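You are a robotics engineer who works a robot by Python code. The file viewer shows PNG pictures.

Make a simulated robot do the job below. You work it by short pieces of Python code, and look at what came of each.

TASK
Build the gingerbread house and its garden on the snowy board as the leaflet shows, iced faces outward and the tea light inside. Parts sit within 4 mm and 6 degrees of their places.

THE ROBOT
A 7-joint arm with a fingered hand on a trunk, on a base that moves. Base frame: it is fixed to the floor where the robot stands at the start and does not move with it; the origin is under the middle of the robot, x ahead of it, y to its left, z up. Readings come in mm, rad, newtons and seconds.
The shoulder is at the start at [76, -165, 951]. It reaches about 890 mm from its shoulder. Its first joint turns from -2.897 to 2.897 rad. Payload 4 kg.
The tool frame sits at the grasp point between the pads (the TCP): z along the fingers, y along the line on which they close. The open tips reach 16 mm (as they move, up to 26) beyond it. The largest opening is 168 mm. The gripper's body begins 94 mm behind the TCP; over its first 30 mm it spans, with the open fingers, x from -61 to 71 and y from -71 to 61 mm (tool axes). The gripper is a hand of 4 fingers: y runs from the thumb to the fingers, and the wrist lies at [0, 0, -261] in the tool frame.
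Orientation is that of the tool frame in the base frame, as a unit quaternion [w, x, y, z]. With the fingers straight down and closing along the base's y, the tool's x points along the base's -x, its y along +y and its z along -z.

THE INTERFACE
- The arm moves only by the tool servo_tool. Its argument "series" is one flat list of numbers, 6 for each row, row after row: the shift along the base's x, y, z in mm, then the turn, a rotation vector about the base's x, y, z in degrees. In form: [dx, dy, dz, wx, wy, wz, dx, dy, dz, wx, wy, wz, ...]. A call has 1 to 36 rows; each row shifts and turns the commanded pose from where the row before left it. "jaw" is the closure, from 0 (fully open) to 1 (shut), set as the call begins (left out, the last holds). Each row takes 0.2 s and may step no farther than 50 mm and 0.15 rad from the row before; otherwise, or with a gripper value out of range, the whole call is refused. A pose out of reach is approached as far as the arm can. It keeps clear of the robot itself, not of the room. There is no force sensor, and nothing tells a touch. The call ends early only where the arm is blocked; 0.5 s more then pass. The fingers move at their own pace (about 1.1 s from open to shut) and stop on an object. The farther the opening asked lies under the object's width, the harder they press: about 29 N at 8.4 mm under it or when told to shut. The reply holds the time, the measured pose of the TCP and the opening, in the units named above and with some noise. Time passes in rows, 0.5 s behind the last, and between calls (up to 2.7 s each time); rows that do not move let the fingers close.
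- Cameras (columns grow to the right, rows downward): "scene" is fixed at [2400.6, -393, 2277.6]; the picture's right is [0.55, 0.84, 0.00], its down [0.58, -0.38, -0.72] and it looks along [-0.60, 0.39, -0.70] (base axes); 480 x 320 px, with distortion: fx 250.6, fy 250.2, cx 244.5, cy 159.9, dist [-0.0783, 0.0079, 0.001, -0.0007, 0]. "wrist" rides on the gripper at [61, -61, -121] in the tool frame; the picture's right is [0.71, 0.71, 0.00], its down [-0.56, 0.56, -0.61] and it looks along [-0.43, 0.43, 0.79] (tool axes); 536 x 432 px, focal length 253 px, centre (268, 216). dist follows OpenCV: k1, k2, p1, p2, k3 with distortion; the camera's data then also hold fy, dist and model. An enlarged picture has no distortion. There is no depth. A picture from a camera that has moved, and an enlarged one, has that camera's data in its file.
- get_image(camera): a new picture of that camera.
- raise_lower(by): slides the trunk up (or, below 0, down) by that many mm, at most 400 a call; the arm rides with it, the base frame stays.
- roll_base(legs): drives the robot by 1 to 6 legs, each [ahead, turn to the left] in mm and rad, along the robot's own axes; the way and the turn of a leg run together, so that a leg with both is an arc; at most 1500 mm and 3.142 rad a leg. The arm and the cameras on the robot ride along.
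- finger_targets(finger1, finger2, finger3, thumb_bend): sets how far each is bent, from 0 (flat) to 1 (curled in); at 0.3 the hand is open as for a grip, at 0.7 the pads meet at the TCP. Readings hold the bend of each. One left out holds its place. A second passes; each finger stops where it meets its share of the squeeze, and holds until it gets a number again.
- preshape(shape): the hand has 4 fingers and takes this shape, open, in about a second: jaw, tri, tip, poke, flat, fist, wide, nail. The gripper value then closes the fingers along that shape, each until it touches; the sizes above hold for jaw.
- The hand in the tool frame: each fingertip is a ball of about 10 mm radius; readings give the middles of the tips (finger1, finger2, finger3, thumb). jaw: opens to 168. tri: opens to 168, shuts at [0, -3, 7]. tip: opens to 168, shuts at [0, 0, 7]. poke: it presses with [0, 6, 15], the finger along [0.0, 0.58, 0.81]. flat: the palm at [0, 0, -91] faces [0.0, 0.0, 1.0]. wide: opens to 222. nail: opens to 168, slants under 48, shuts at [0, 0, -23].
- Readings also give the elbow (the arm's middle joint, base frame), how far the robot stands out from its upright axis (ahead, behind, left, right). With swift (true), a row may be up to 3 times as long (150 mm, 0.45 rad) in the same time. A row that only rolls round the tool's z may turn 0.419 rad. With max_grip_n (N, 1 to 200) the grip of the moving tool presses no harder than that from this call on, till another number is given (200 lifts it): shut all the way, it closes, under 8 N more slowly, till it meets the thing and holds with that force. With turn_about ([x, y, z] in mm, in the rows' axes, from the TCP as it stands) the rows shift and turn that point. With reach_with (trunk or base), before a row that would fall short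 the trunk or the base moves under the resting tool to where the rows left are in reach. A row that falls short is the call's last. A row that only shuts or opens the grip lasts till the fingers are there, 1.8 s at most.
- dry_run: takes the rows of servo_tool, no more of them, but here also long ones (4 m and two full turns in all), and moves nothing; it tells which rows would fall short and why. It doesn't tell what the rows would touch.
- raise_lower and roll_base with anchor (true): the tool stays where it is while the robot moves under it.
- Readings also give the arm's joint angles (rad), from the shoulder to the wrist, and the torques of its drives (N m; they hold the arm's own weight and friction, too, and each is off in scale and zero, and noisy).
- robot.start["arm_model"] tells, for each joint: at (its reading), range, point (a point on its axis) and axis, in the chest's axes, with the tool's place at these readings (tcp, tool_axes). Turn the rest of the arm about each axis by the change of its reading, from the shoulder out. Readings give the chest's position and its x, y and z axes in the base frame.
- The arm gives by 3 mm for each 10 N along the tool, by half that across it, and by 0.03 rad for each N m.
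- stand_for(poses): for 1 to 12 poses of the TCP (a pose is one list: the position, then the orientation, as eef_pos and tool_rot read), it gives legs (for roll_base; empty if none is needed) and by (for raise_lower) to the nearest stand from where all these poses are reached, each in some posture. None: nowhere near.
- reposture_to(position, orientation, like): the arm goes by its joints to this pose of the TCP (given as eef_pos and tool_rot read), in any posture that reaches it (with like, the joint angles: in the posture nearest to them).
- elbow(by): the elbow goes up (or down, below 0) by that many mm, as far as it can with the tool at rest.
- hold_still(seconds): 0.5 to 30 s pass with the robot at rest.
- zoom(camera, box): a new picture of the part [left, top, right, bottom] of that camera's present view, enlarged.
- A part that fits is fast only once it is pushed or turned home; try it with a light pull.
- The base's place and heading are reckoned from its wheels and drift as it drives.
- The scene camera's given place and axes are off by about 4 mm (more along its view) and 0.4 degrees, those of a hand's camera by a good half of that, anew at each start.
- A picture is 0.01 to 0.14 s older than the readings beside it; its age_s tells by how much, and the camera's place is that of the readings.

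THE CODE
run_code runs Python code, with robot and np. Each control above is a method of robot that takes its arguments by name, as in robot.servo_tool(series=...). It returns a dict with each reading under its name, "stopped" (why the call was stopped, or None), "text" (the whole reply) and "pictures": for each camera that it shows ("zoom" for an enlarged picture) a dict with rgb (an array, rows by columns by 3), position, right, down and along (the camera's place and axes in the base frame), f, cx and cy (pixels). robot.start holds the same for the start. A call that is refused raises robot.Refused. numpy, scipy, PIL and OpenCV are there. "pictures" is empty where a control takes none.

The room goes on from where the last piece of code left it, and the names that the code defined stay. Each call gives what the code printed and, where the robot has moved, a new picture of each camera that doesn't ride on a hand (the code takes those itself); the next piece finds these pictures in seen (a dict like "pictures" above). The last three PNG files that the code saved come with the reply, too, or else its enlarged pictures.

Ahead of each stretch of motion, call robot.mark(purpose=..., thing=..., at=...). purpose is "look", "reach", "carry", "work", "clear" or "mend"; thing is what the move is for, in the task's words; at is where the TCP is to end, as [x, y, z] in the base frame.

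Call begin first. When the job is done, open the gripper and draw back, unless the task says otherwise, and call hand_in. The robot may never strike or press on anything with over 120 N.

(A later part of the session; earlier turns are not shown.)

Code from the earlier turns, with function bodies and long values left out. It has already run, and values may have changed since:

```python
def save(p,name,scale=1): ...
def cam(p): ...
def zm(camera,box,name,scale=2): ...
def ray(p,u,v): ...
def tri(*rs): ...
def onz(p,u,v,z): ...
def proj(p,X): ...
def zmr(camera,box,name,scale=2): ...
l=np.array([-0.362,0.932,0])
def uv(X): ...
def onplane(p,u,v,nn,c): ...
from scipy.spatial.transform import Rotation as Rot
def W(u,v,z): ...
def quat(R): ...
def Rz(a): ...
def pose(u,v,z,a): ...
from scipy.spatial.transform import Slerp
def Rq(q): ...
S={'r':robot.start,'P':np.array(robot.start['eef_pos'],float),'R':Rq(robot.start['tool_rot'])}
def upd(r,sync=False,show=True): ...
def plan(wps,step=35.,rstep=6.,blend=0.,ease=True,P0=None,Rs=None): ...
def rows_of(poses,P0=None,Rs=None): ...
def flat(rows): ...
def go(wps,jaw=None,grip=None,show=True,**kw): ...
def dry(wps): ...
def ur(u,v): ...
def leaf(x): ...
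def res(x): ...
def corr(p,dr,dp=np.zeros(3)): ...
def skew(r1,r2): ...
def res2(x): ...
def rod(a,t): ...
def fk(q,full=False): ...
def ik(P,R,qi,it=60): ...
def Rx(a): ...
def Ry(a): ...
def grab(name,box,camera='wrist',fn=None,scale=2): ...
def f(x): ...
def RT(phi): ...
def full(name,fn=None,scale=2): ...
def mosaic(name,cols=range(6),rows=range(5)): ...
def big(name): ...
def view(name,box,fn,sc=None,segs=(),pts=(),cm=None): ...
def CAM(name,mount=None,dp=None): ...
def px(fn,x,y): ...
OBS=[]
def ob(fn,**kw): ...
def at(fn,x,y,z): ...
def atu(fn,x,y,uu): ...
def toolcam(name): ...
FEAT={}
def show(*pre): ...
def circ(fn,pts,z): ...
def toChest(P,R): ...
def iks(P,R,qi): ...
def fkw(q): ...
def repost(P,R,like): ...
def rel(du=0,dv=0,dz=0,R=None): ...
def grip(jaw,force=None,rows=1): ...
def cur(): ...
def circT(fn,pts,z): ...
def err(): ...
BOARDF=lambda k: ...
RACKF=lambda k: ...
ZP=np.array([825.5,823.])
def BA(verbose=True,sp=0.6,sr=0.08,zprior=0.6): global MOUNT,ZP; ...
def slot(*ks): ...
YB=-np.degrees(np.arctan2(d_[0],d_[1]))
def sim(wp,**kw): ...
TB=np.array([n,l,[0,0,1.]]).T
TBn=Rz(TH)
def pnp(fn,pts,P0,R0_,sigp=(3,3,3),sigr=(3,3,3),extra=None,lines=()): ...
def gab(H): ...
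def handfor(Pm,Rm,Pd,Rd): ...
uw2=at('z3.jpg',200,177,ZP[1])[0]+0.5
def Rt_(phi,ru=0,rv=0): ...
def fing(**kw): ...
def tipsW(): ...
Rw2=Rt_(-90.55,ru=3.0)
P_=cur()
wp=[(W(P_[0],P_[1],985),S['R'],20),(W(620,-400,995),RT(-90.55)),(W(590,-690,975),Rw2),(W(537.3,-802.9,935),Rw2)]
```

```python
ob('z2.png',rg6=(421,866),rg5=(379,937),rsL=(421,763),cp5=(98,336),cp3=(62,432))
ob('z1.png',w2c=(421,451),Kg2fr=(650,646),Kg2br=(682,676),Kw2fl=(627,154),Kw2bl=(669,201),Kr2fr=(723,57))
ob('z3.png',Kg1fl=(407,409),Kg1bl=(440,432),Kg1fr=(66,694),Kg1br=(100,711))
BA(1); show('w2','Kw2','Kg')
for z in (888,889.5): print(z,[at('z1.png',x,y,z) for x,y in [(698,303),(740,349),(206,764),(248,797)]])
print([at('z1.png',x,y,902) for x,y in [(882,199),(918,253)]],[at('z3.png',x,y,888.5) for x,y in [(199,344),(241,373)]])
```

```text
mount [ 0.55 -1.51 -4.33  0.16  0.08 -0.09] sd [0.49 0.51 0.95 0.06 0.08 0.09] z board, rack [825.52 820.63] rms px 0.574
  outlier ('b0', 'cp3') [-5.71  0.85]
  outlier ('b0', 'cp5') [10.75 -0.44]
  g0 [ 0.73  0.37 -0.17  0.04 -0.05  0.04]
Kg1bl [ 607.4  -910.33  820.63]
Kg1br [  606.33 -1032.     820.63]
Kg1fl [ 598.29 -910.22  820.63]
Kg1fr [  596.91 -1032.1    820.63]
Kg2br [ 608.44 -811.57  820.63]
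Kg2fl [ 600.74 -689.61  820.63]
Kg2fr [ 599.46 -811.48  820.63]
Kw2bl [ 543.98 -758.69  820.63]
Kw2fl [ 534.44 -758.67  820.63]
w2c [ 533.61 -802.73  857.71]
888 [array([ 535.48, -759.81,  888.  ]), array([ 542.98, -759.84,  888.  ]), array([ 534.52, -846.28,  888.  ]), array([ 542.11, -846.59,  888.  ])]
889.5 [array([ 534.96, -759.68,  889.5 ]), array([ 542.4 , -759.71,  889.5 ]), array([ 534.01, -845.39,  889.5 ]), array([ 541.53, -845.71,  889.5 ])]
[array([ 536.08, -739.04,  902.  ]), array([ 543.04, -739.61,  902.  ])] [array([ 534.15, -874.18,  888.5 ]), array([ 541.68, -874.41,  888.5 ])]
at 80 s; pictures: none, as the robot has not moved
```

```python
OBS[:]=[o for o in OBS if not(o[0]=='g0' and o[1] in('cp3','cp5'))]; FEAT.pop('cp3');FEAT.pop('cp5'); BA(0)
Rw2=Rt_(-90.55,ru=2.3)
go([(W(538.0,-803.1,888.6)-0.5*err()*[1,1,0],Rw2)],step=15); print(cur(),S['r']['joint torques']); print(tipsW())
fing(finger2=0.76,thumb_bend=0.76); print(tipsW())
mosaic('g1',range(1,6),range(0,4)); view('g1',[150,20,450,300],'z1.png')
```

```text
mount [ 0.54 -1.51 -4.31  0.16  0.08 -0.09] sd [0.49 0.51 0.95 0.06 0.08 0.09] z board, rack [825.53 820.62] rms px 0.098
t 81.8 pos [790.6, -554.1, 888.7] err [-0.79 -0.67  0.1 ] rot err [0.26 0.02 0.03] w 119.7 stop None q [0.77, -0.07, 0.342, 2.079, -0.049, 0.747, -0.648] trunk [-590.0, 0.0]
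[ 536.25 -802.62  888.7 ] [-0.69, 0.0, -11.47, -4.51, -0.1, 0.01, 0.09]
[[ 537.89 -673.91  913.24]
 [ 560.16 -802.47  882.83]
 [ 534.91 -929.02  897.89]
 [ 512.07 -802.29  881.68]]
t 83.1 pos [790.7, -553.8, 889.0] err [-0.69 -0.37  0.4 ] rot err [0.26 0.02 0.03] w 117.3 stop None q [0.77, -0.07, 0.342, 2.079, -0.049, 0.747, -0.648] trunk [-590.0, 0.0]
   tips [[129.7, 0.5, -18.8], [0.7, 14.9, 5.4], [-125.9, -0.2, -14.8], [-0.1, -6.9, 5.3]] [0.0, 0.68, 0.0, 0.73]
[[ 538.09 -673.67  913.54]
 [ 551.37 -801.57  883.65]
 [ 535.11 -928.78  898.19]
 [ 529.56 -802.18  883.69]]
at 83 s; pictures: scene, z1.png
```

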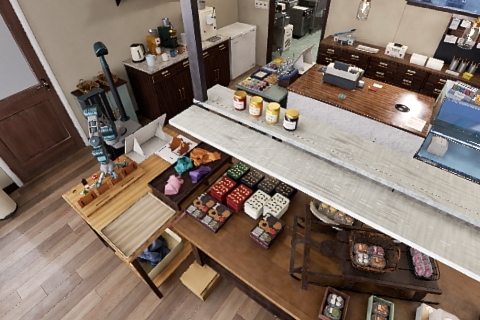

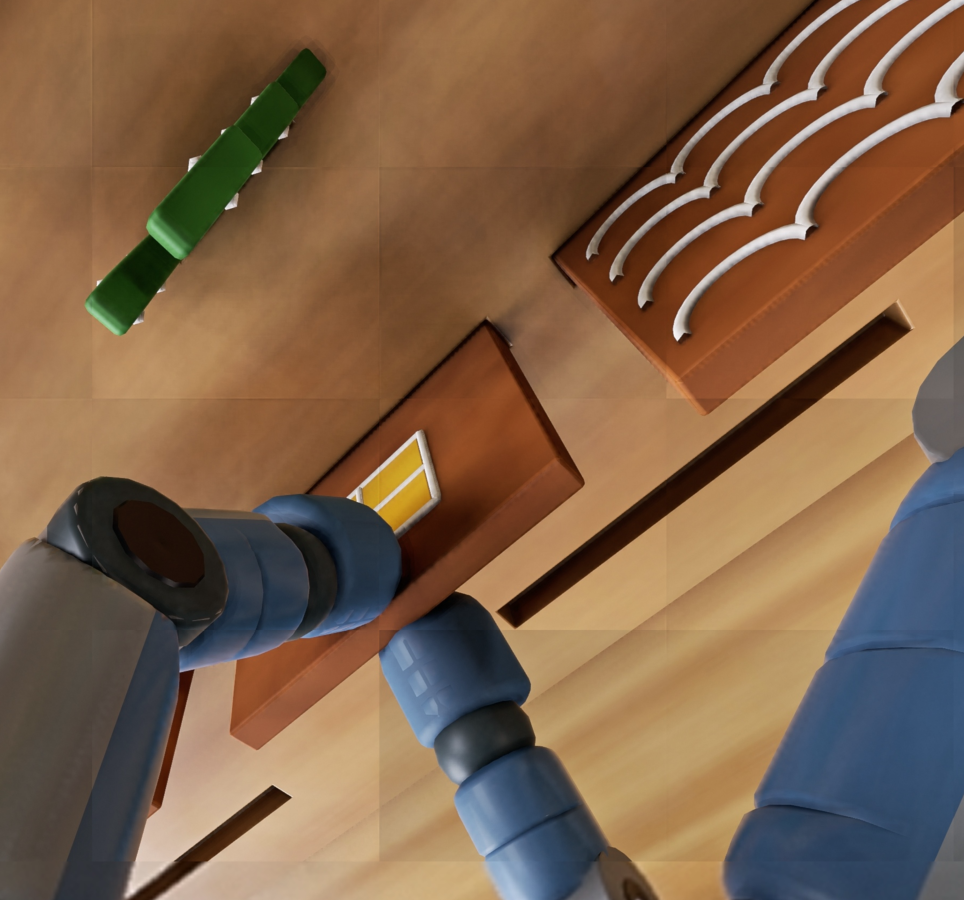

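```python
LWc=slot('LWib','LWif','LWob','LWof'); RWc=slot('RWib','RWif','RWob','RWof'); print(LWc,RWc)
# wall pose in the tool frame, estimated from the rack picture
def wallpts(H=80.,Wd=43.3): return dict(tf1=(-4,Wd,H),tb1=(4,Wd,H),tf2=(-4,-Wd,H),tb2=(4,-Wd,H),b1=(-4,Wd,0),b2=(-4,-Wd,0))
w_=wallpts()
P,R=pnp('z1.png',[(w_['tf1'],(556,457)),(w_['tb1'],(585,484)),(w_['tf2'],(229,733)),(w_['tb2'],(258,750)),((-4,43.3,12),(488,323))],(539,-802.7,808.5),Rz(-0.55),sigp=(2,2,0.5))
def held(P,R):
    """store the part's pose relative to the measured tool pose"""
    Rt=Rq(S['r']['tool_rot']); S['hp']=Rt.T@(TB@P-np.array(S['r']['eef_pos'])); S['hR']=Rt.T@TBn@R; print('in tool',S['hp'])
def tcp_for(Pd,Rd):
    Rt=TBn@Rd@S['hR'].T; return TB@np.array(Pd,float)-Rt@S['hp'],Rt
held(P,R)
Rd=Rz(-90+YB)
Pe,Re=tcp_for([LWc[0],LWc[1],908],Rd); print(uv(Pe))
wp=[(S['P']+[0,0,20],S['R'],10),(W(560,-795,940),S['R'],25),(W(650,-690,1000),Rt_(-105)),(W(680,-420,1048),Re),(Pe*[1,1,0]+[0,0,1048]-15*l,Re),(Pe+[0,0,25],Re,25),(Pe,Re,15)]
dry(wp); sim(wp,step=45,rstep=8.3,blend=0.5)
```

```text
[ 681.61 -197.33  825.53] [ 680.64 -309.3   825.52]
pose [ 538.79 -803.76  808.63] rot [0.49 2.78 0.36] res [ 0.09 -0.34 -0.13  0.38 -0.08 -0.07  0.14  0.04 -0.01 -0.  ]
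in tool [-4.67  2.09 80.24]
[ 683.23 -191.22  988.16]
every row is in reach
fingertips at the last pose, as now bent (base frame): [[827.0, 115.0, 1013.0], [712.0, 55.0, 985.0], [588.0, 26.0, 1000.0], [704.0, 75.0, 984.0]]
0 [ 537.24 -802.28  891.21] [ 0.77 -0.07  0.33  2.08 -0.04  0.75 -0.65] 0.0
4 [ 568.41 -782.67  943.96] [ 0.74 -0.14  0.25  1.97 -0.05  0.93 -0.51] 0.0
8 [ 651.54 -667.88 1003.53] [ 0.45 -0.14  0.21  1.81 -0.    1.12  0.07] 0.0
12 [ 664.85 -554.17 1024.12] [ 0.19 -0.1   0.11  1.86  0.04  1.14  0.81] 0.0
16 [ 677.38 -439.9  1044.12] [-0.08 -0.06  0.13  1.76  0.14  1.22  1.5 ] 0.0
20 [ 682.07 -278.01 1048.  ] [-0.34 -0.13  0.31  1.51  0.23  1.3   1.84] 0.0
24 [ 683.23 -191.52 1002.42] [-0.44 -0.15  0.51  1.38  0.19  1.25  2.  ] 0.0
at 83 s; pictures: scene
```

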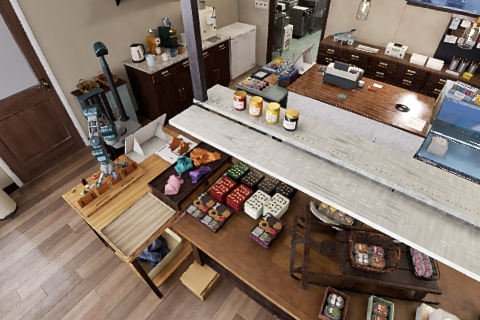

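```python
robot.mark(purpose='carry',thing='left side wall',at=[float(x) for x in Pe-[0,0,97]])
go(wp,step=45,rstep=8.3,blend=0.5); print(cur(),S['r']['fingertips'])
fing(finger1=0.25)
mosaic('h0'); view('h0',[0,0,536,432],'z1.png',2); view('h0',[200,70,390,270],'z2.png',5)
```

```text
t 89.0 pos [705.9, 68.7, 988.7] err [-0.33 -0.43  0.54] rot err [ 0.03 -0.08  0.16] w 117.3 stop None q [-0.503, -0.061, 0.513, 1.419, 0.173, 1.201, 1.998] trunk [-590.0, 0.0]
[ 682.77 -191.51  988.7 ] [[129.7, 0.5, -18.8], [-0.1, 15.8, 6.0], [-125.9, -0.2, -14.8], [-0.8, -5.9, 4.6]]
t 90.0 pos [705.8, 68.7, 988.8] err [-0.43 -0.43  0.64] rot err [ 0.03 -0.08  0.16] w 98.1 stop None q [-0.503, -0.061, 0.511, 1.419, 0.171, 1.201, 2.0] trunk [-590.0, 0.0]
   tips [[111.7, -0.3, -3.1], [-0.1, 15.8, 6.0], [-125.9, -0.2, -14.8], [-0.8, -5.9, 4.6]] [0.15, 0.67, 0.0, 0.72]
at 90 s; pictures: scene, z1.png, z2.png
```

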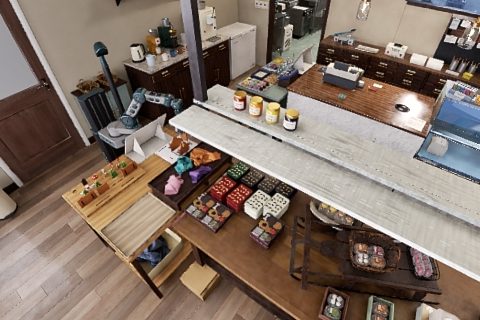

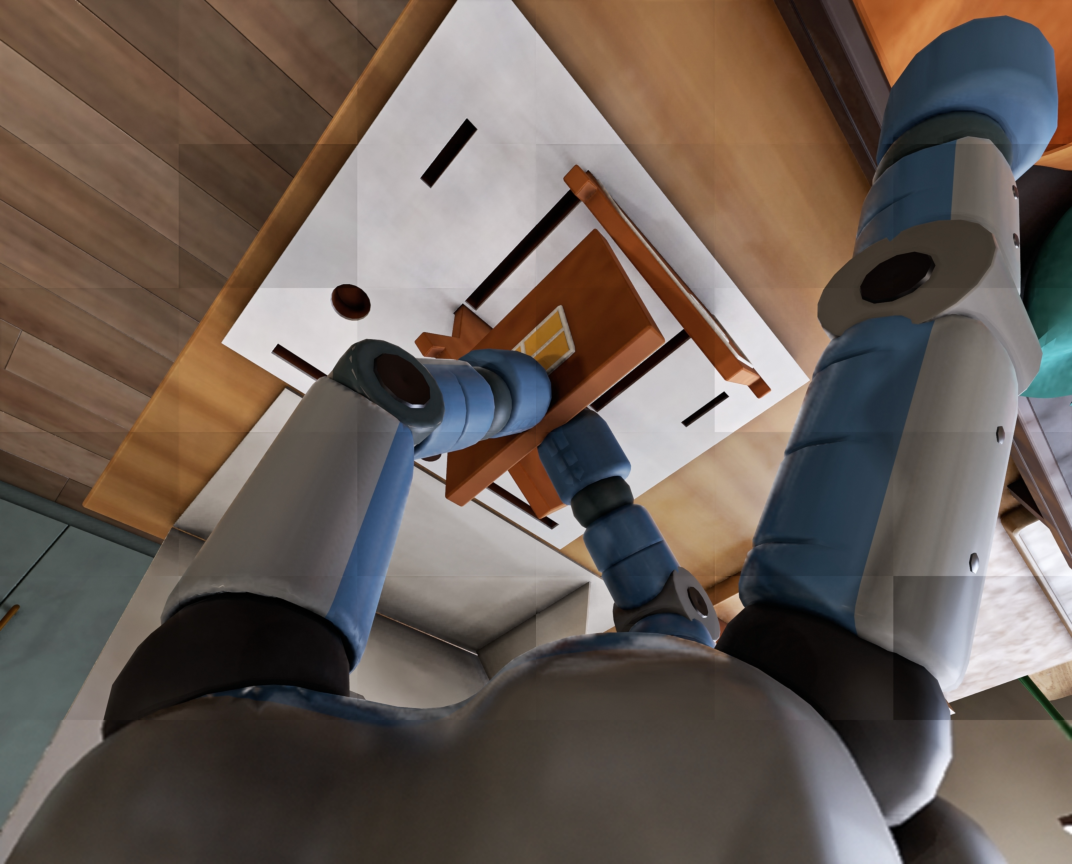

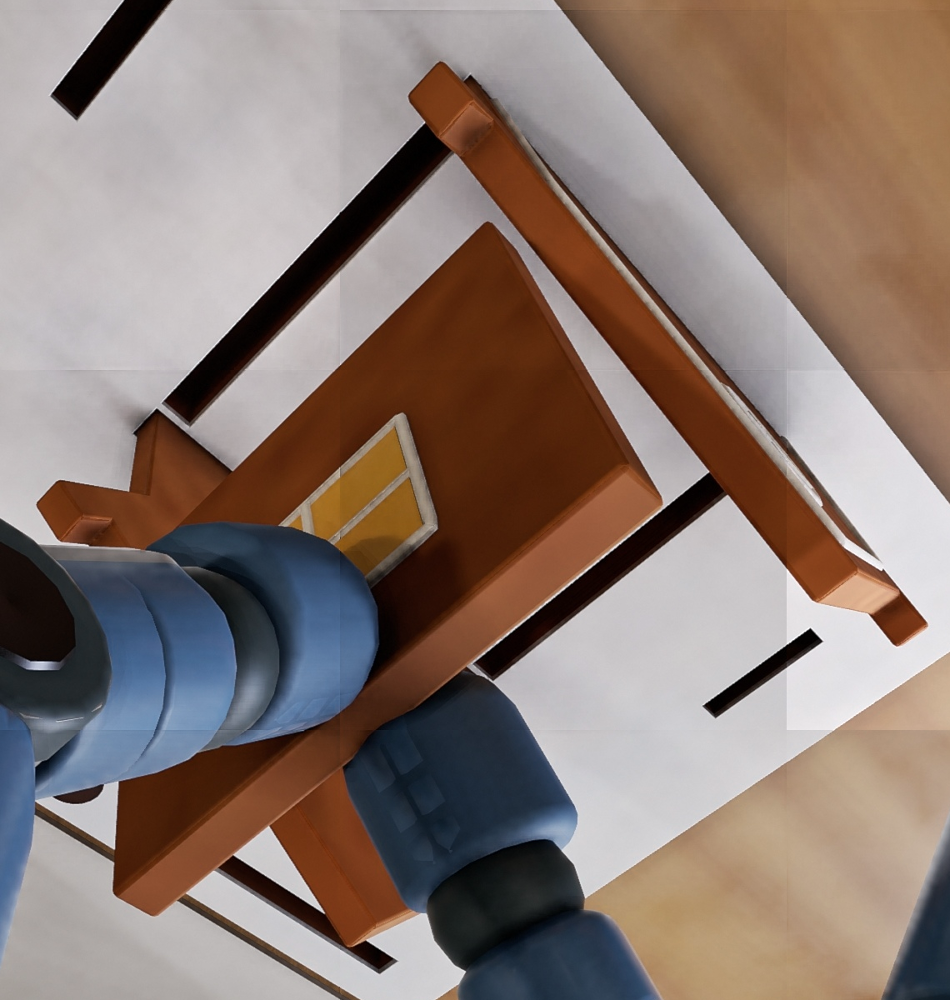

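```python
ob('z2.png',TLof=(50,96),TLif=(77,121),LWof=(161,403),LWif=(190,427),BGol=(469,74),RWof=(493,681),TRib=(811,627),TRob=(823,640),TRof=(716,719),TRif=(702,706),FRir=(397,961),FRor=(380,974))
ob('z1.png',stemH=(351,301))
BA(1); LWc=slot('LWib','LWif','LWob','LWof'); print(LWc)
P,R=pnp('z2.png',[(w_['tf1'],(627,464)),(w_['tb1'],(663,502)),(w_['tf2'],(112,891)),(w_['tb2'],(155,917)),(w_['b1'],(487,219))],(LWc[0],LWc[1],908.5),Rd,sigp=(3,3,1),lines=[(w_['b1'],w_['b2'],(180,525)),(w_['b2'],w_['tf2'],(120,790))])
held(P,R)
print('back gable hook',at('z2.png',443,61,888.3),at('z2.png',408,97,888.3),'apex',at('z2.png',859,570,954),at('z2.png',816,602,954))
print('front gable hook',at('z2.png',57,481,888.3),at('z2.png',37,503,888.3),'apex',at('z2.png',372,934,954),at('z2.png',349,947,954))
```

```text
mount [ 0.81 -1.34 -4.02  0.18  0.06 -0.09] sd [0.44 0.49 0.93 0.05 0.08 0.09] z board, rack [825.49 820.52] rms px 0.105
  h0 [ 0.28 -0.35  0.28  0.03 -0.   -0.01]
[ 681.49 -197.21  825.49]
pose [ 683.41 -193.68  908.38] rot [ 2.2   0.28 -0.11] res [-0.86 -0.59  0.48  0.65  0.1   0.04  0.69 -0.05  0.13  0.09 -0.04 -0.36]
in tool [-2.5  -1.84 80.39]
back gable hook [ 736.06 -173.26  888.3 ] [ 728.57 -172.98  888.3 ] apex [ 735.2  -253.18  954.  ] [ 727.7  -253.21  954.  ]
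front gable hook [ 635.52 -172.54  888.3 ] [ 629.15 -172.53  888.3 ] apex [ 632.51 -253.85  954.  ] [ 627.3 -253.1  954. ]
at 90 s; pictures: none, as the robot has not moved
```

```python
P1,R1=handfor(P,R,[LWc[0],LWc[1],904],Rd)
go([(P1,R1,4),(P1-[0,0,73],R1,18)],rstep=3); print(cur(),S['r']['fingertips'])
mosaic('h1'); view('h1',[200,70,390,270],'z2.png',5)
```

```text
t 91.9 pos [703.9, 68.5, 912.5] err [-0.34  0.64  1.87] rot err [-0.17  0.   -0.09] w 94.2 stop None q [-0.517, -0.066, 0.628, 1.52, 0.178, 1.004, 2.026] trunk [-590.0, 0.0]
[ 680.83 -190.97  912.5 ] [[109.2, 0.4, -1.3], [-0.1, 15.8, 6.0], [-125.9, -0.2, -14.8], [-0.8, -5.9, 4.6]]
at 92 s; pictures: scene, z2.png
```

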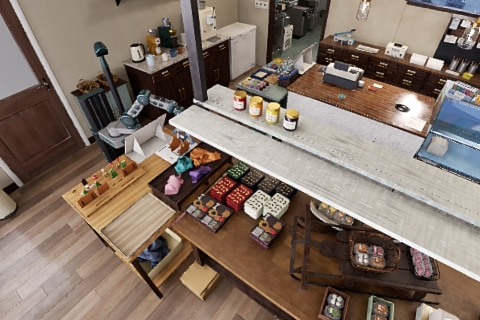

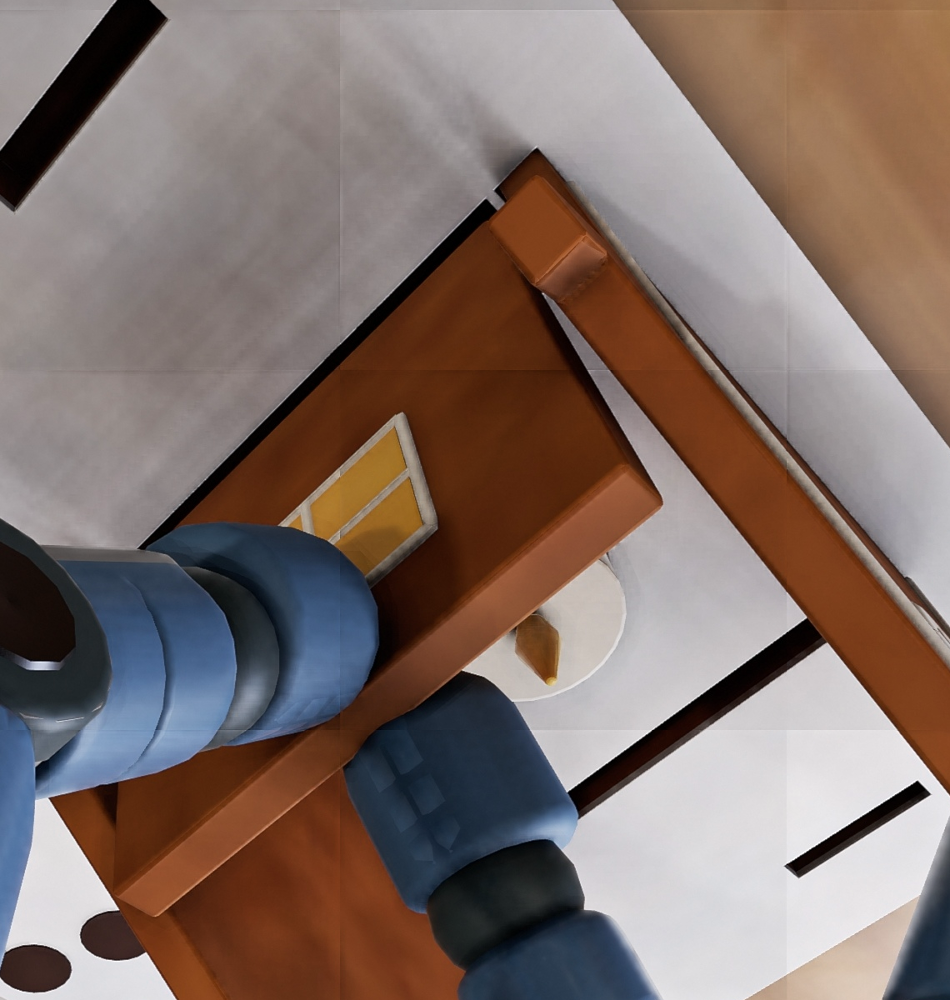

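```python
view('h1',[285,95,320,125],'z1.png',20); view('h1',[220,160,255,190],'z3.png',20)
ob('z2.png',LWob=(486,197),BGol=(538,147),BGil=(493,191),TLif=(15,213),TLib=(169,19),TRib=(919,780),TRob=(931,795),TRof=(797,879),TRif=(784,866),st2=(35,968))
BA(1); print(S['r']['joint torques'])
print('slot',at('z2.png',486,197,ZP[0]),at('z2.png',150,534,ZP[0]))
for z in (831,832.3,833.5): print(z,at('z2.png',487,219,z),at('z2.png',180,525,z))
P,R=pnp('z2.png',[(w_['tf1'],(627,464)),(w_['tb1'],(663,502)),(w_['tf2'],(112,891)),(w_['tb2'],(155,917)),(w_['b1'],(487,219))],(LWc[0],LWc[1],832.3),Rd,sigp=(3,3,1),lines=[(w_['b1'],w_['b2'],(180,525)),(w_['b2'],w_['tf2'],(120,790))])
print(slot('LWib','LWif','LWob','LWof'))
```

```text
mount [ 0.89 -1.4  -3.79  0.2   0.04 -0.09] sd [0.41 0.48 0.92 0.05 0.07 0.09] z board, rack [825.5 820.3] rms px 1.352
  outlier ('h1', 'st2') [ 23.16 -19.48]
  h1 [ 0.11 -0.03 -0.8   0.08  0.01 -0.01]
[-0.47, -0.17, -15.93, -5.7, 0.07, 0.0, 0.11]
slot [ 725.68 -193.03  825.5 ] [ 642.94 -192.09  825.5 ]
831 [ 724.02 -193.66  831.  ] [ 650.55 -192.97  831.  ]
832.3 [ 724.14 -193.18  832.3 ] [ 651.14 -192.49  832.3 ]
833.5 [ 724.24 -192.73  833.5 ] [ 651.69 -192.05  833.5 ]
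pose [ 680.99 -197.22  831.35] rot [ 0.05  0.17 -0.1 ] res [-0.83 -0.61  0.51  0.64  0.09  0.07  0.68 -0.02  0.15  0.05 -0.04 -0.38]
[ 681.53 -197.2   825.48]
at 92 s; pictures: z1.png, z3.png
```

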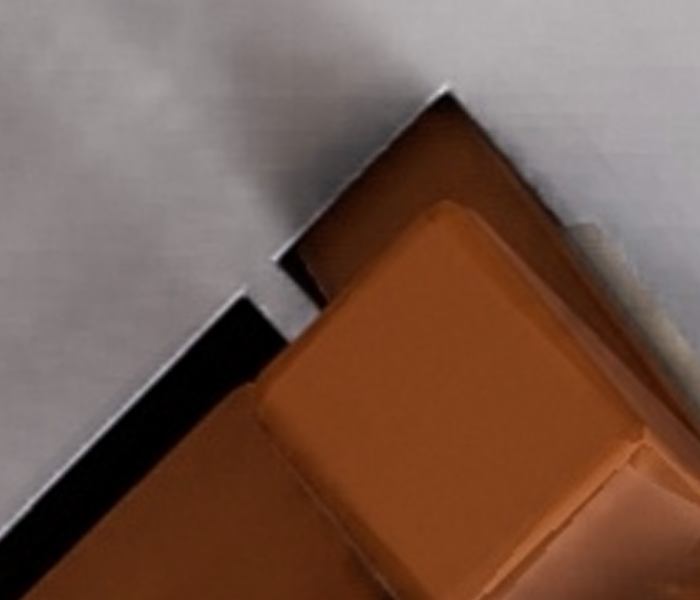

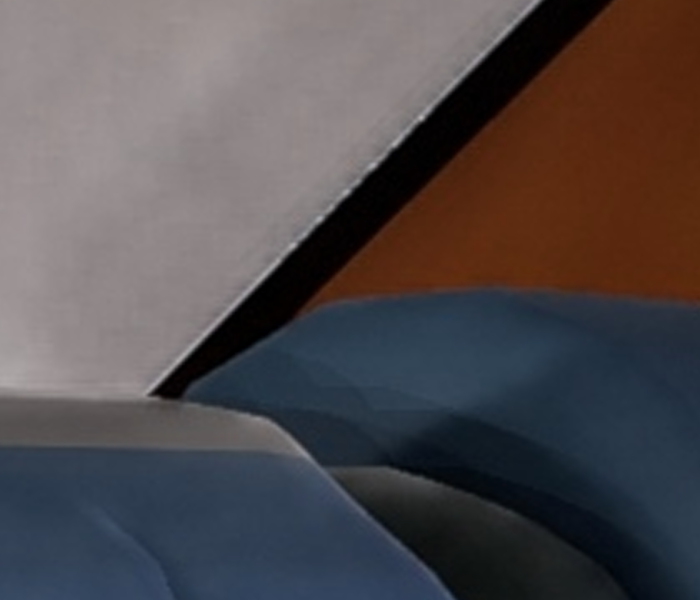

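```python
OBS[:]=[o for o in OBS if not(o[0]=='h1' and o[1]=='st2')]; BA(0)
e0_=err()[2]
go([rel(0.4,0,-9.5)],step=3,ease=False); print(cur(),S['r']['joint torques'])
mosaic('h2',range(2,5),range(0,4)); view('h2',[200,70,390,270],'z2.png',5)
```

```text
mount [ 0.9  -1.4  -3.8   0.2   0.04 -0.1 ] sd [0.41 0.48 0.92 0.05 0.07 0.09] z board, rack [825.5 820.3] rms px 0.108
t 92.9 pos [704.7, 66.9, 901.9] err [ 0.09 -1.1   0.77] rot err [-0.19  0.11 -0.09] w 94.2 stop None q [-0.515, -0.065, 0.646, 1.525, 0.171, 0.981, 2.032] trunk [-590.0, 0.0]
[ 681.   -192.75  901.9 ] [-0.23, 0.04, -15.81, -5.42, 0.03, -0.09, 0.09]
at 93 s; pictures: scene, z2.png
```

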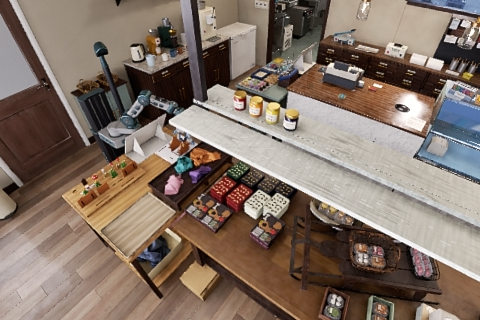

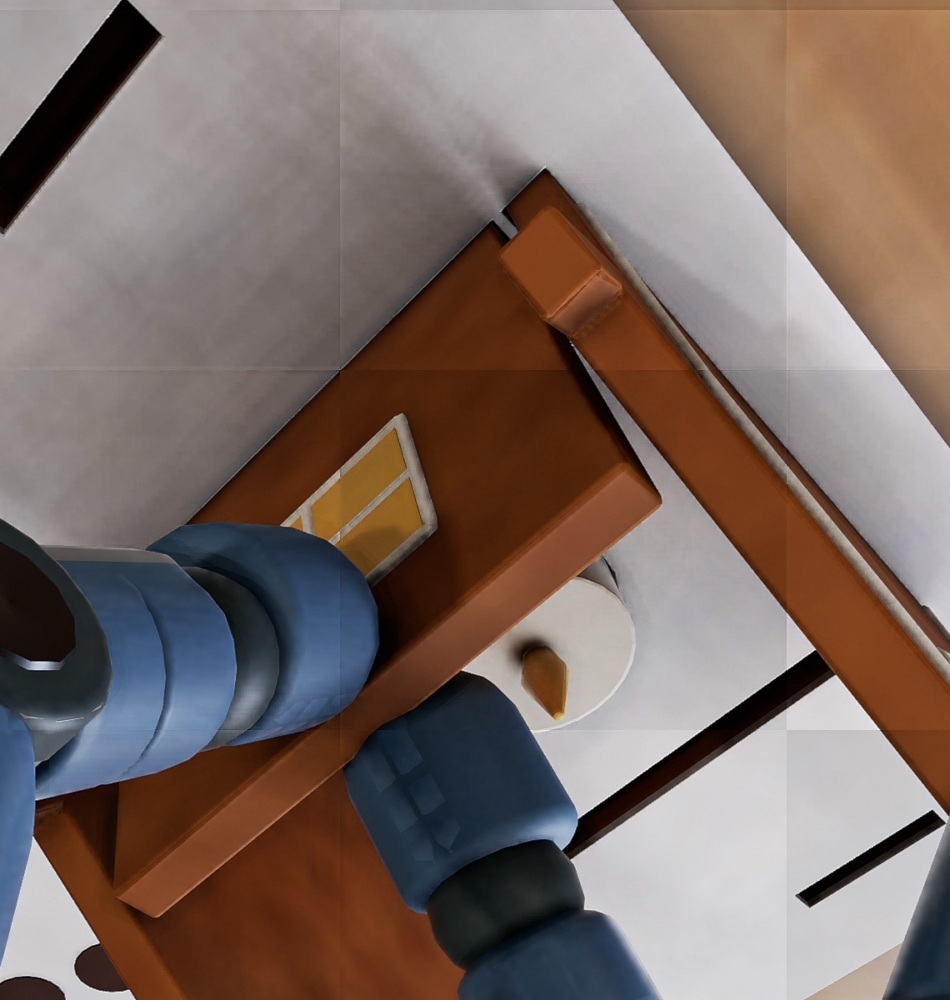

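```python
go([rel(0,0,-11.5)],step=4,ease=False); print(cur(),S['r']['joint torques'])
robot.mark(purpose='clear',thing='left side wall',at=[float(x) for x in W(681,-197,990)])
grip(0.84)
mosaic('h3',range(2,5),range(0,4)); view('h3',[200,70,390,270],'z2.png',5)
```

```text
t 93.9 pos [704.9, 69.0, 889.6] err [ 0.29  1.   -0.03] rot err [-0.06  0.02 -0.08] w 94.2 stop None q [-0.517, -0.063, 0.67, 1.531, 0.164, 0.951, 2.04] trunk [-590.0, 0.0]
[ 681.94 -190.87  889.6 ] [-0.37, 0.19, -16.06, -5.31, 0.07, -0.12, 0.08]
t 95.3 pos [704.9, 69.0, 889.9] err [0.29 1.   0.27] rot err [-0.06  0.02 -0.08] w 28.6 stop None q [-0.517, -0.063, 0.668, 1.532, 0.164, 0.951, 2.04] trunk [-590.0, 0.0]
   tips [[123.2, -0.5, -11.5], [0.0, 23.1, 6.3], [-124.0, 0.1, -13.8], [0.7, -23.4, 7.4]] [0.05, 0.64, 0.04, 0.64]
at 95 s; pictures: scene, z2.png
```

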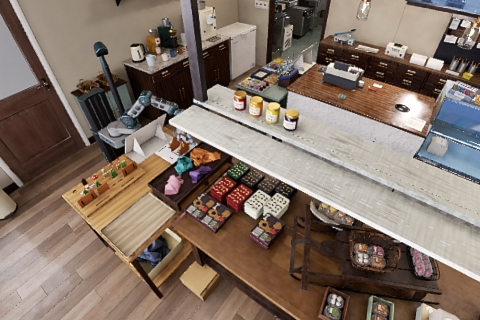

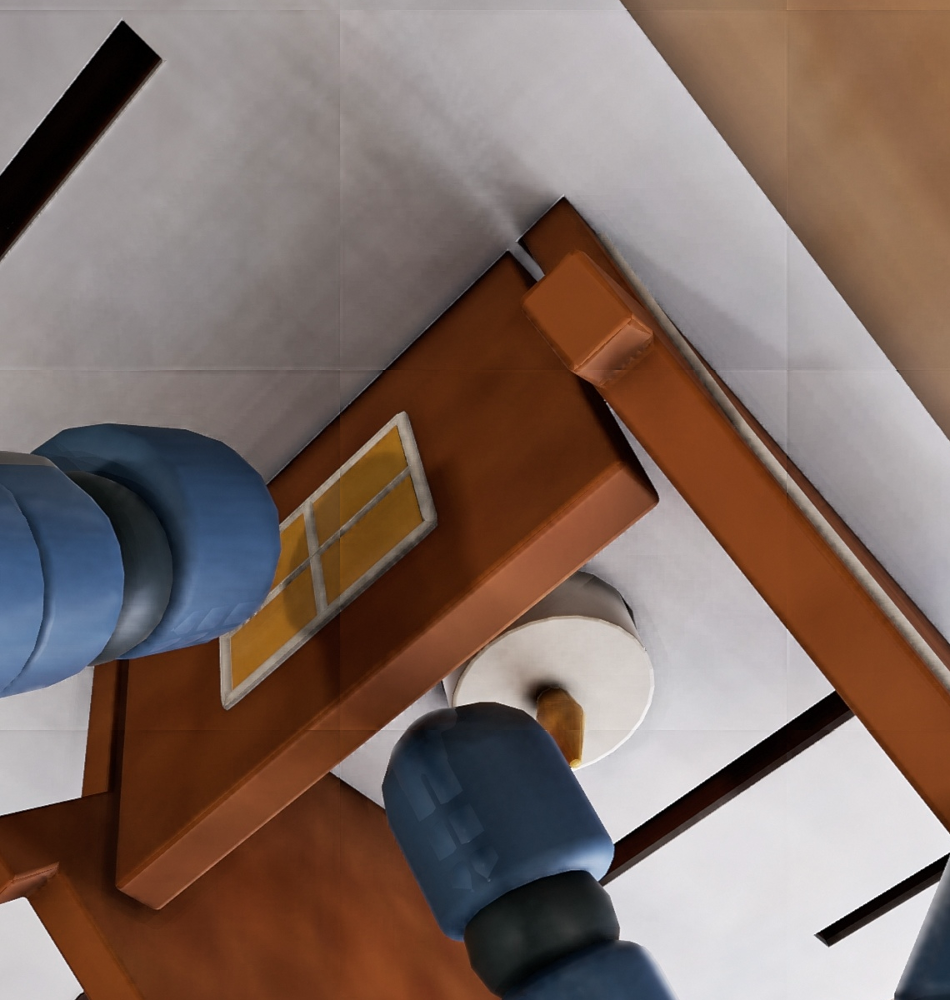

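```python
Rw1=Rt_(-90.55,ru=-14)
Pg=W(537.3,-915.4,884.5)
wp=[(S['P']+[0,0,105],S['R'],30),(W(675,-330,1005),Rt_(-165)),(W(620,-720,985),Rt_(-105,ru=-10)),(Pg+[0,0,50],Rw1),(Pg,Rw1,15)]
dry(wp)
robot.mark(purpose='reach',thing='right side wall',at=[float(x) for x in Pg])
go(wp,step=45,rstep=8.3,blend=0.3,jaw=0.82); print(cur()); print(tipsW())
mosaic('i0',range(0,6),range(0,4)); view('i0',[150,20,450,300],'z1.png')
```

```text
every row is in reach
fingertips at the last pose, as now bent (base frame): [[790.0, -545.0, 868.0], [855.0, -652.0, 880.0], [874.0, -769.0, 928.0], [812.0, -669.0, 879.0]]
t 101.0 pos [831.2, -658.7, 884.8] err [-0.94 -0.05  0.3 ] rot err [-0.22 -0.02 -0.25] w 31.0 stop None q [0.801, -0.093, 0.452, 1.965, 0.223, 0.553, -0.819] trunk [-590.0, 0.0]
[ 536.23 -914.8   884.8 ]
[[  538.61  -792.54   865.89]
 [  560.51  -916.73   878.94]
 [  534.69 -1031.59   928.62]
 [  510.92  -916.15   878.49]]
at 101 s; pictures: scene, z1.png
```

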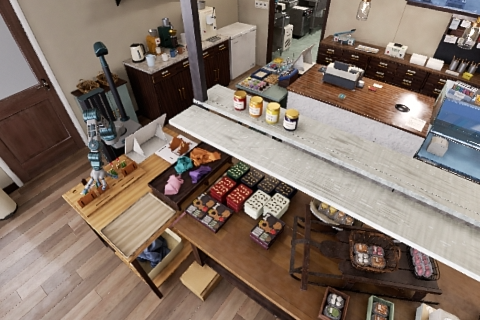

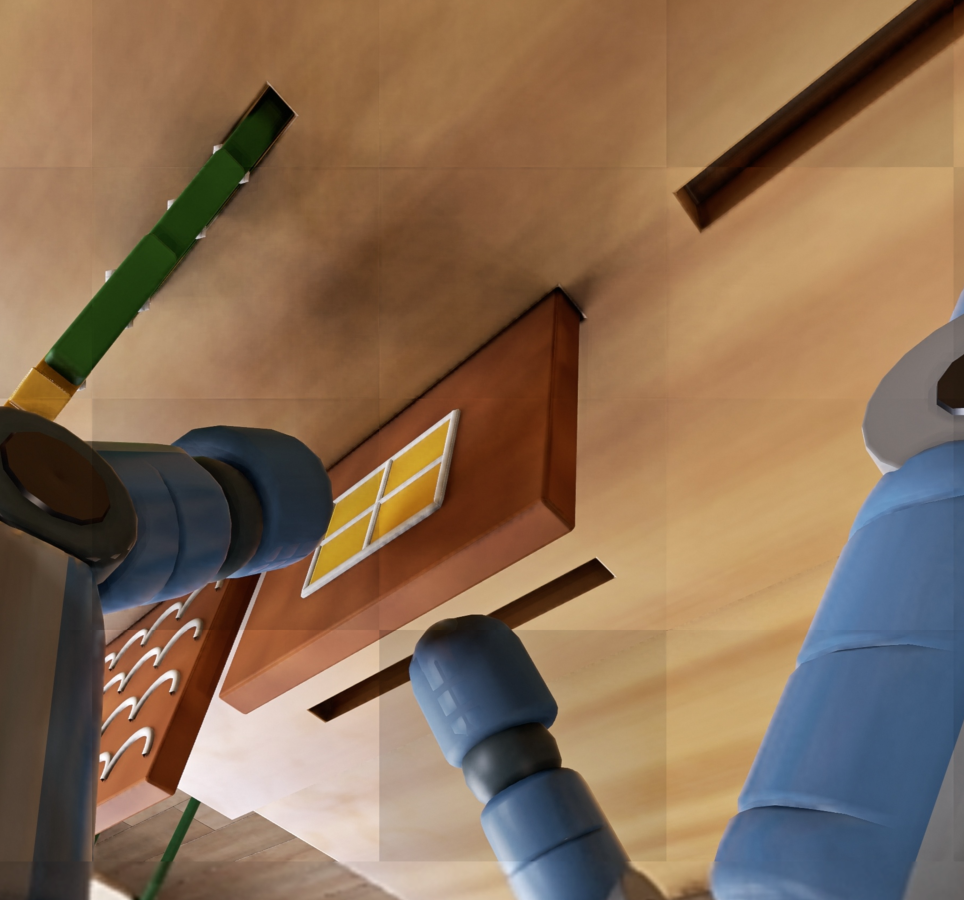

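```python
ob('z1.png',t2b=(267,81),t2c=(298,115),Kg1fl=(596,557),Kg1bl=(616,577),Kg1fr=(306,710),Kg1br=(325,723),w1c=(377,504))
BA(1)
P,R=pnp('z1.png',[(w_['tf1'],(541,499)),(w_['tb1'],(574,530)),(w_['tf2'],(218,697)),(w_['tb2'],(246,714)),((-4,43.3,12),(557,289))],(537.5,-916.9,808.5),Rz(-0.55),sigp=(2,2,0.5))
print('top centre',P+R@[0,0,80])
grip(1.0,15)
held(P,R); S['hp'][1]=(S['r']['fingertips'][1][1]+S['r']['fingertips'][3][1])/2+0.5
RWc=slot('RWib','RWif','RWob','RWof'); Rd=Rz(90+YB)
Pe,Re=tcp_for([RWc[0],RWc[1],908],Rd); print(uv(Pe))
Rm=Slerp([0,1],Rot.from_matrix([S['R'],Re]))
wp=[(S['P']+[0,0,22],S['R'],10),(W(565,-905,940),S['R'],25),(W(640,-760,990),Rm(0.2).as_matrix()),(W(675,-420,995),Re),(Pe+[0,0,6]-12*l,Re),(Pe,Re,12)]
dry(wp)
robot.mark(purpose='carry',thing='right side wall',at=[float(x) for x in Pe-[0,0,98]])
go(wp,step=45,rstep=8.3,blend=0.3); print(cur(),S['r']['fingertips'])
mosaic('j0'); view('j0',[0,0,536,432],'z1.png',2); view('j0',[200,70,390,270],'z2.png',5)
```

```text
mount [ 0.94 -1.56 -3.33  0.19  0.04 -0.11] sd [0.4  0.47 0.84 0.05 0.07 0.09] z board, rack [825.36 820.11] rms px 0.107
  i0 [ 0.27 -0.61 -0.54  0.    0.02  0.  ]
pose [ 538.21 -916.78  808.04] rot [ 0.41 -0.05  0.29] res [ 0.04 -0.24 -0.03  0.3  -0.18 -0.26  0.16  0.37 -0.01 -0.06]
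top centre [ 538.14 -917.35  888.03]
t 103.0 pos [831.1, -658.3, 884.7] err [-1.04  0.35  0.2 ] rot err [-0.22 -0.02 -0.25] w 5.8 stop None q [0.799, -0.093, 0.452, 1.967, 0.223, 0.553, -0.819] trunk [-590.0, 0.0]
   tips [[113.6, -0.1, -1.9], [-0.2, 11.9, 5.9], [-112.9, -0.1, -4.3], [0.0, -8.5, 6.4]] [0.14, 0.69, 0.15, 0.69]
in tool [16.83  1.67 74.82]
[ 677.55 -311.04  984.65]
every row is in reach
fingertips at the last pose, as now bent (base frame): [[642.0, -82.0, 960.0], [743.0, -33.0, 980.0], [847.0, -8.0, 1018.0], [750.0, -53.0, 980.0]]
t 107.8 pos [746.0, -44.6, 984.8] err [1.68 0.03 0.15] rot err [ 0.29 -0.04  0.04] w 5.3 stop None q [0.058, -0.656, 0.192, 1.932, 0.213, 0.794, -1.108] trunk [-590.0, 0.0]
[ 679.13 -311.62  984.8 ] [[96.9, -0.8, 5.6], [-0.2, 11.9, 5.9], [-96.7, 0.8, 5.0], [0.0, -8.5, 6.4]]
at 108 s; pictures: scene, z1.png, z2.png
```

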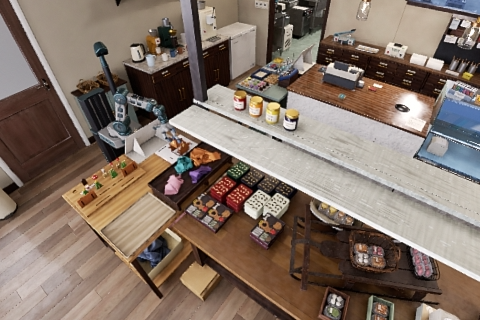

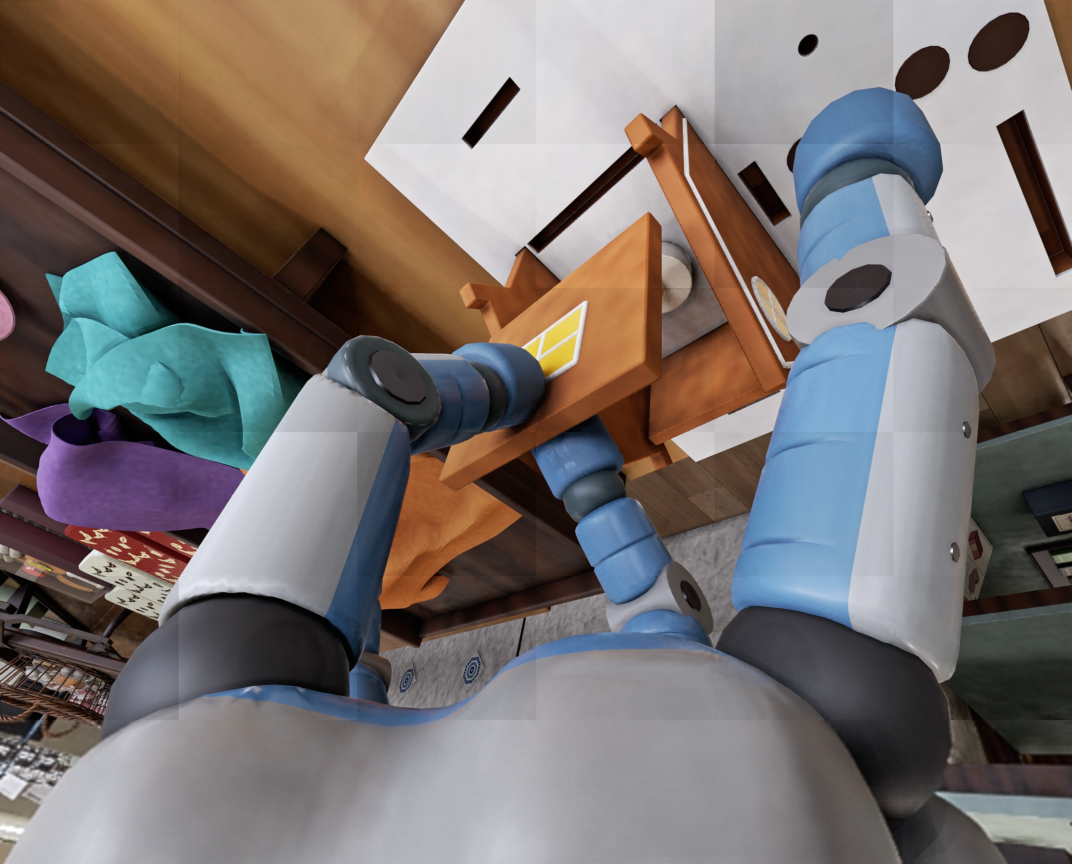

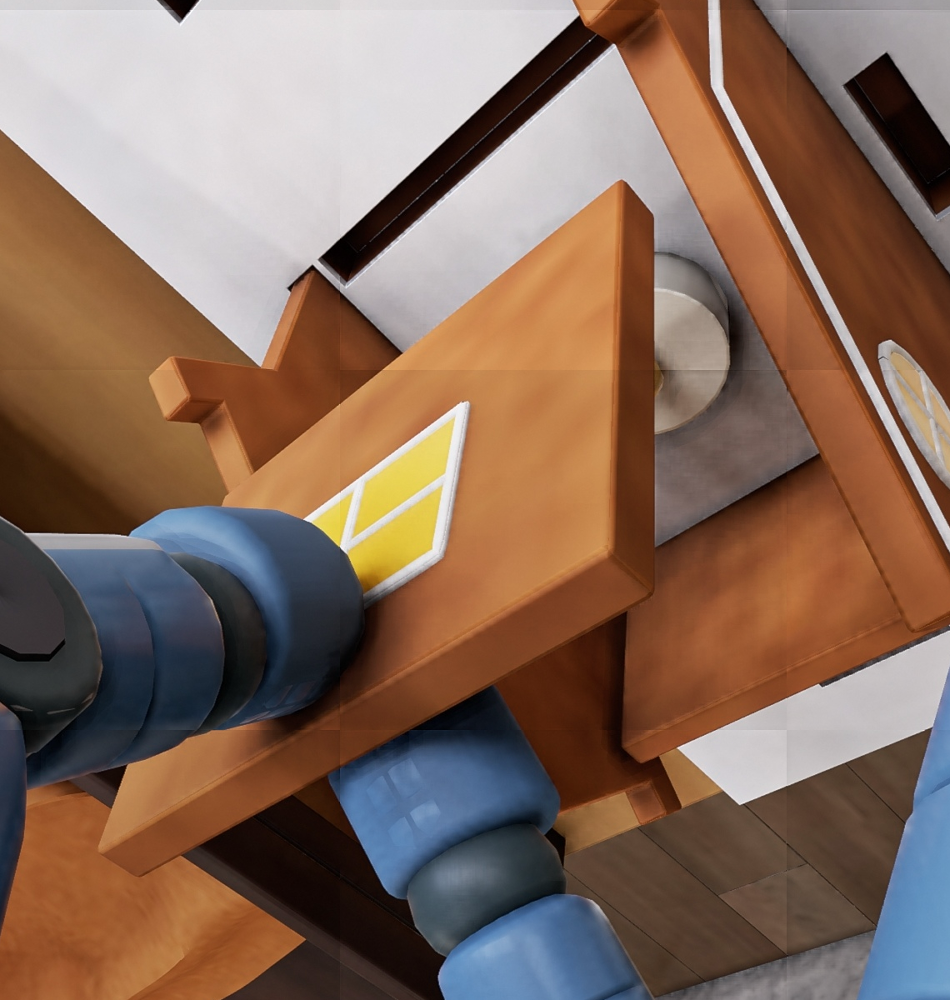

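```python
ob('z2.png',RWob=(319,257),RWib=(346,288),BGor=(287,287),BGir=(314,263),Dor=(888,52),Dir=(843,86),Dil=(938,220),TRib=(180,25))
ob('z1.png',TRof=(511,76),loR=(808,44.5),st4=(998,41))
BA(1); RWc=slot('RWib','RWif','RWob','RWof'); print(RWc)
w_['b1b']=(4,43.3,0)
wl=[(w_['tf1'],(609,553)),(w_['tb1'],(654,595)),(w_['tf2'],(97,850)),(w_['tb2'],(141,878)),(w_['b1'],(621,178)),(w_['b1b'],(654,214)),(w_['b2'],(224,497))]
P,R=pnp('z2.png',wl,(RWc[0],RWc[1],908),Rd,sigp=(3,3,1)); held(P,R)
print('back hook',at('z2.png',171,356,888),at('z2.png',148,378,888))
view('j0',[290,40,400,120],'z1.png',8)
```

```text
mount [ 1.07 -1.52 -3.13  0.19  0.03 -0.1 ] sd [0.39 0.46 0.8  0.05 0.07 0.08] z board, rack [825.31 820.03] rms px 0.112
  j0 [-0.01  0.49  0.61  0.04  0.   -0.  ]
[ 680.35 -308.94  825.31]
pose [ 682.17 -309.09  909.82] rot [-0.7  -0.74 -0.59] res [-0.42 -0.85  0.47  0.6  -0.03 -0.04  0.16  0.11 -0.26 -0.23  0.06  0.99  0.08 -0.44]
in tool [16.44  2.29 73.22]
back hook [ 725.76 -333.45  888.  ] [ 733.04 -333.56  888.  ]
at 108 s; pictures: z1.png
```

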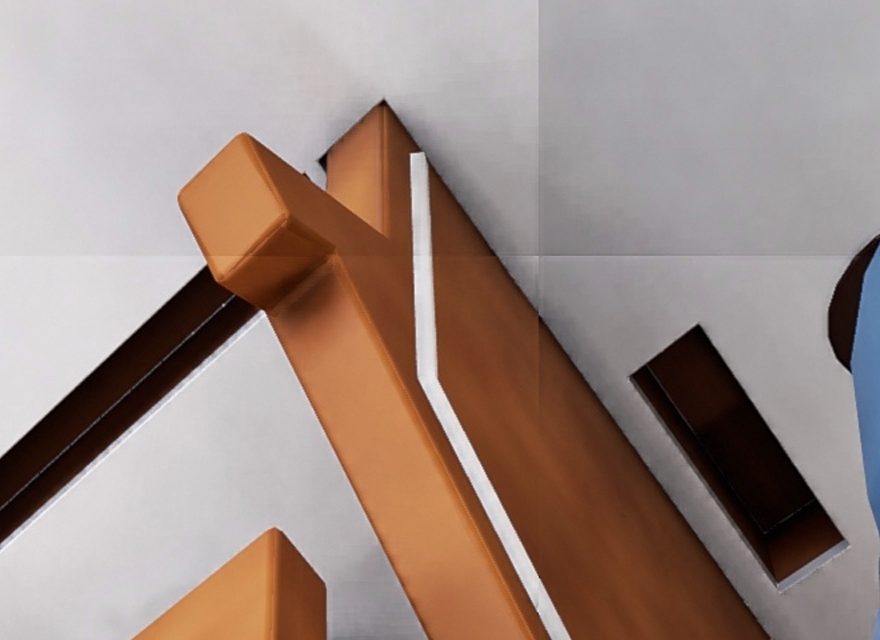

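```python
P1,R1=handfor(P,R,[RWc[0],RWc[1],904],Rot.from_rotvec([-0.2,-0.2,-0.2],degrees=True).as_matrix()@Rd)
go([(P1,R1,4),(P1-[0,0,74],R1,18)],rstep=3); print(cur(),S['r']['fingertips'])
mosaic('j1'); view('j1',[200,70,390,270],'z2.png',5); view('j1',[0,0,536,432],'z1.png',2)
```

```text
t 109.6 pos [743.3, -45.6, 906.6] err [-0.19 -0.08  1.76] rot err [-0.17  0.18 -0.12] w 5.3 stop None q [0.072, -0.654, 0.353, 2.021, 0.155, 0.557, -1.056] trunk [-590.0, 0.0]
[ 676.25 -311.57  906.6 ] [[96.9, -0.8, 5.6], [-0.2, 11.9, 5.9], [-96.7, 0.8, 5.0], [0.0, -8.5, 6.4]]
at 110 s; pictures: scene, z2.png, z1.png
```

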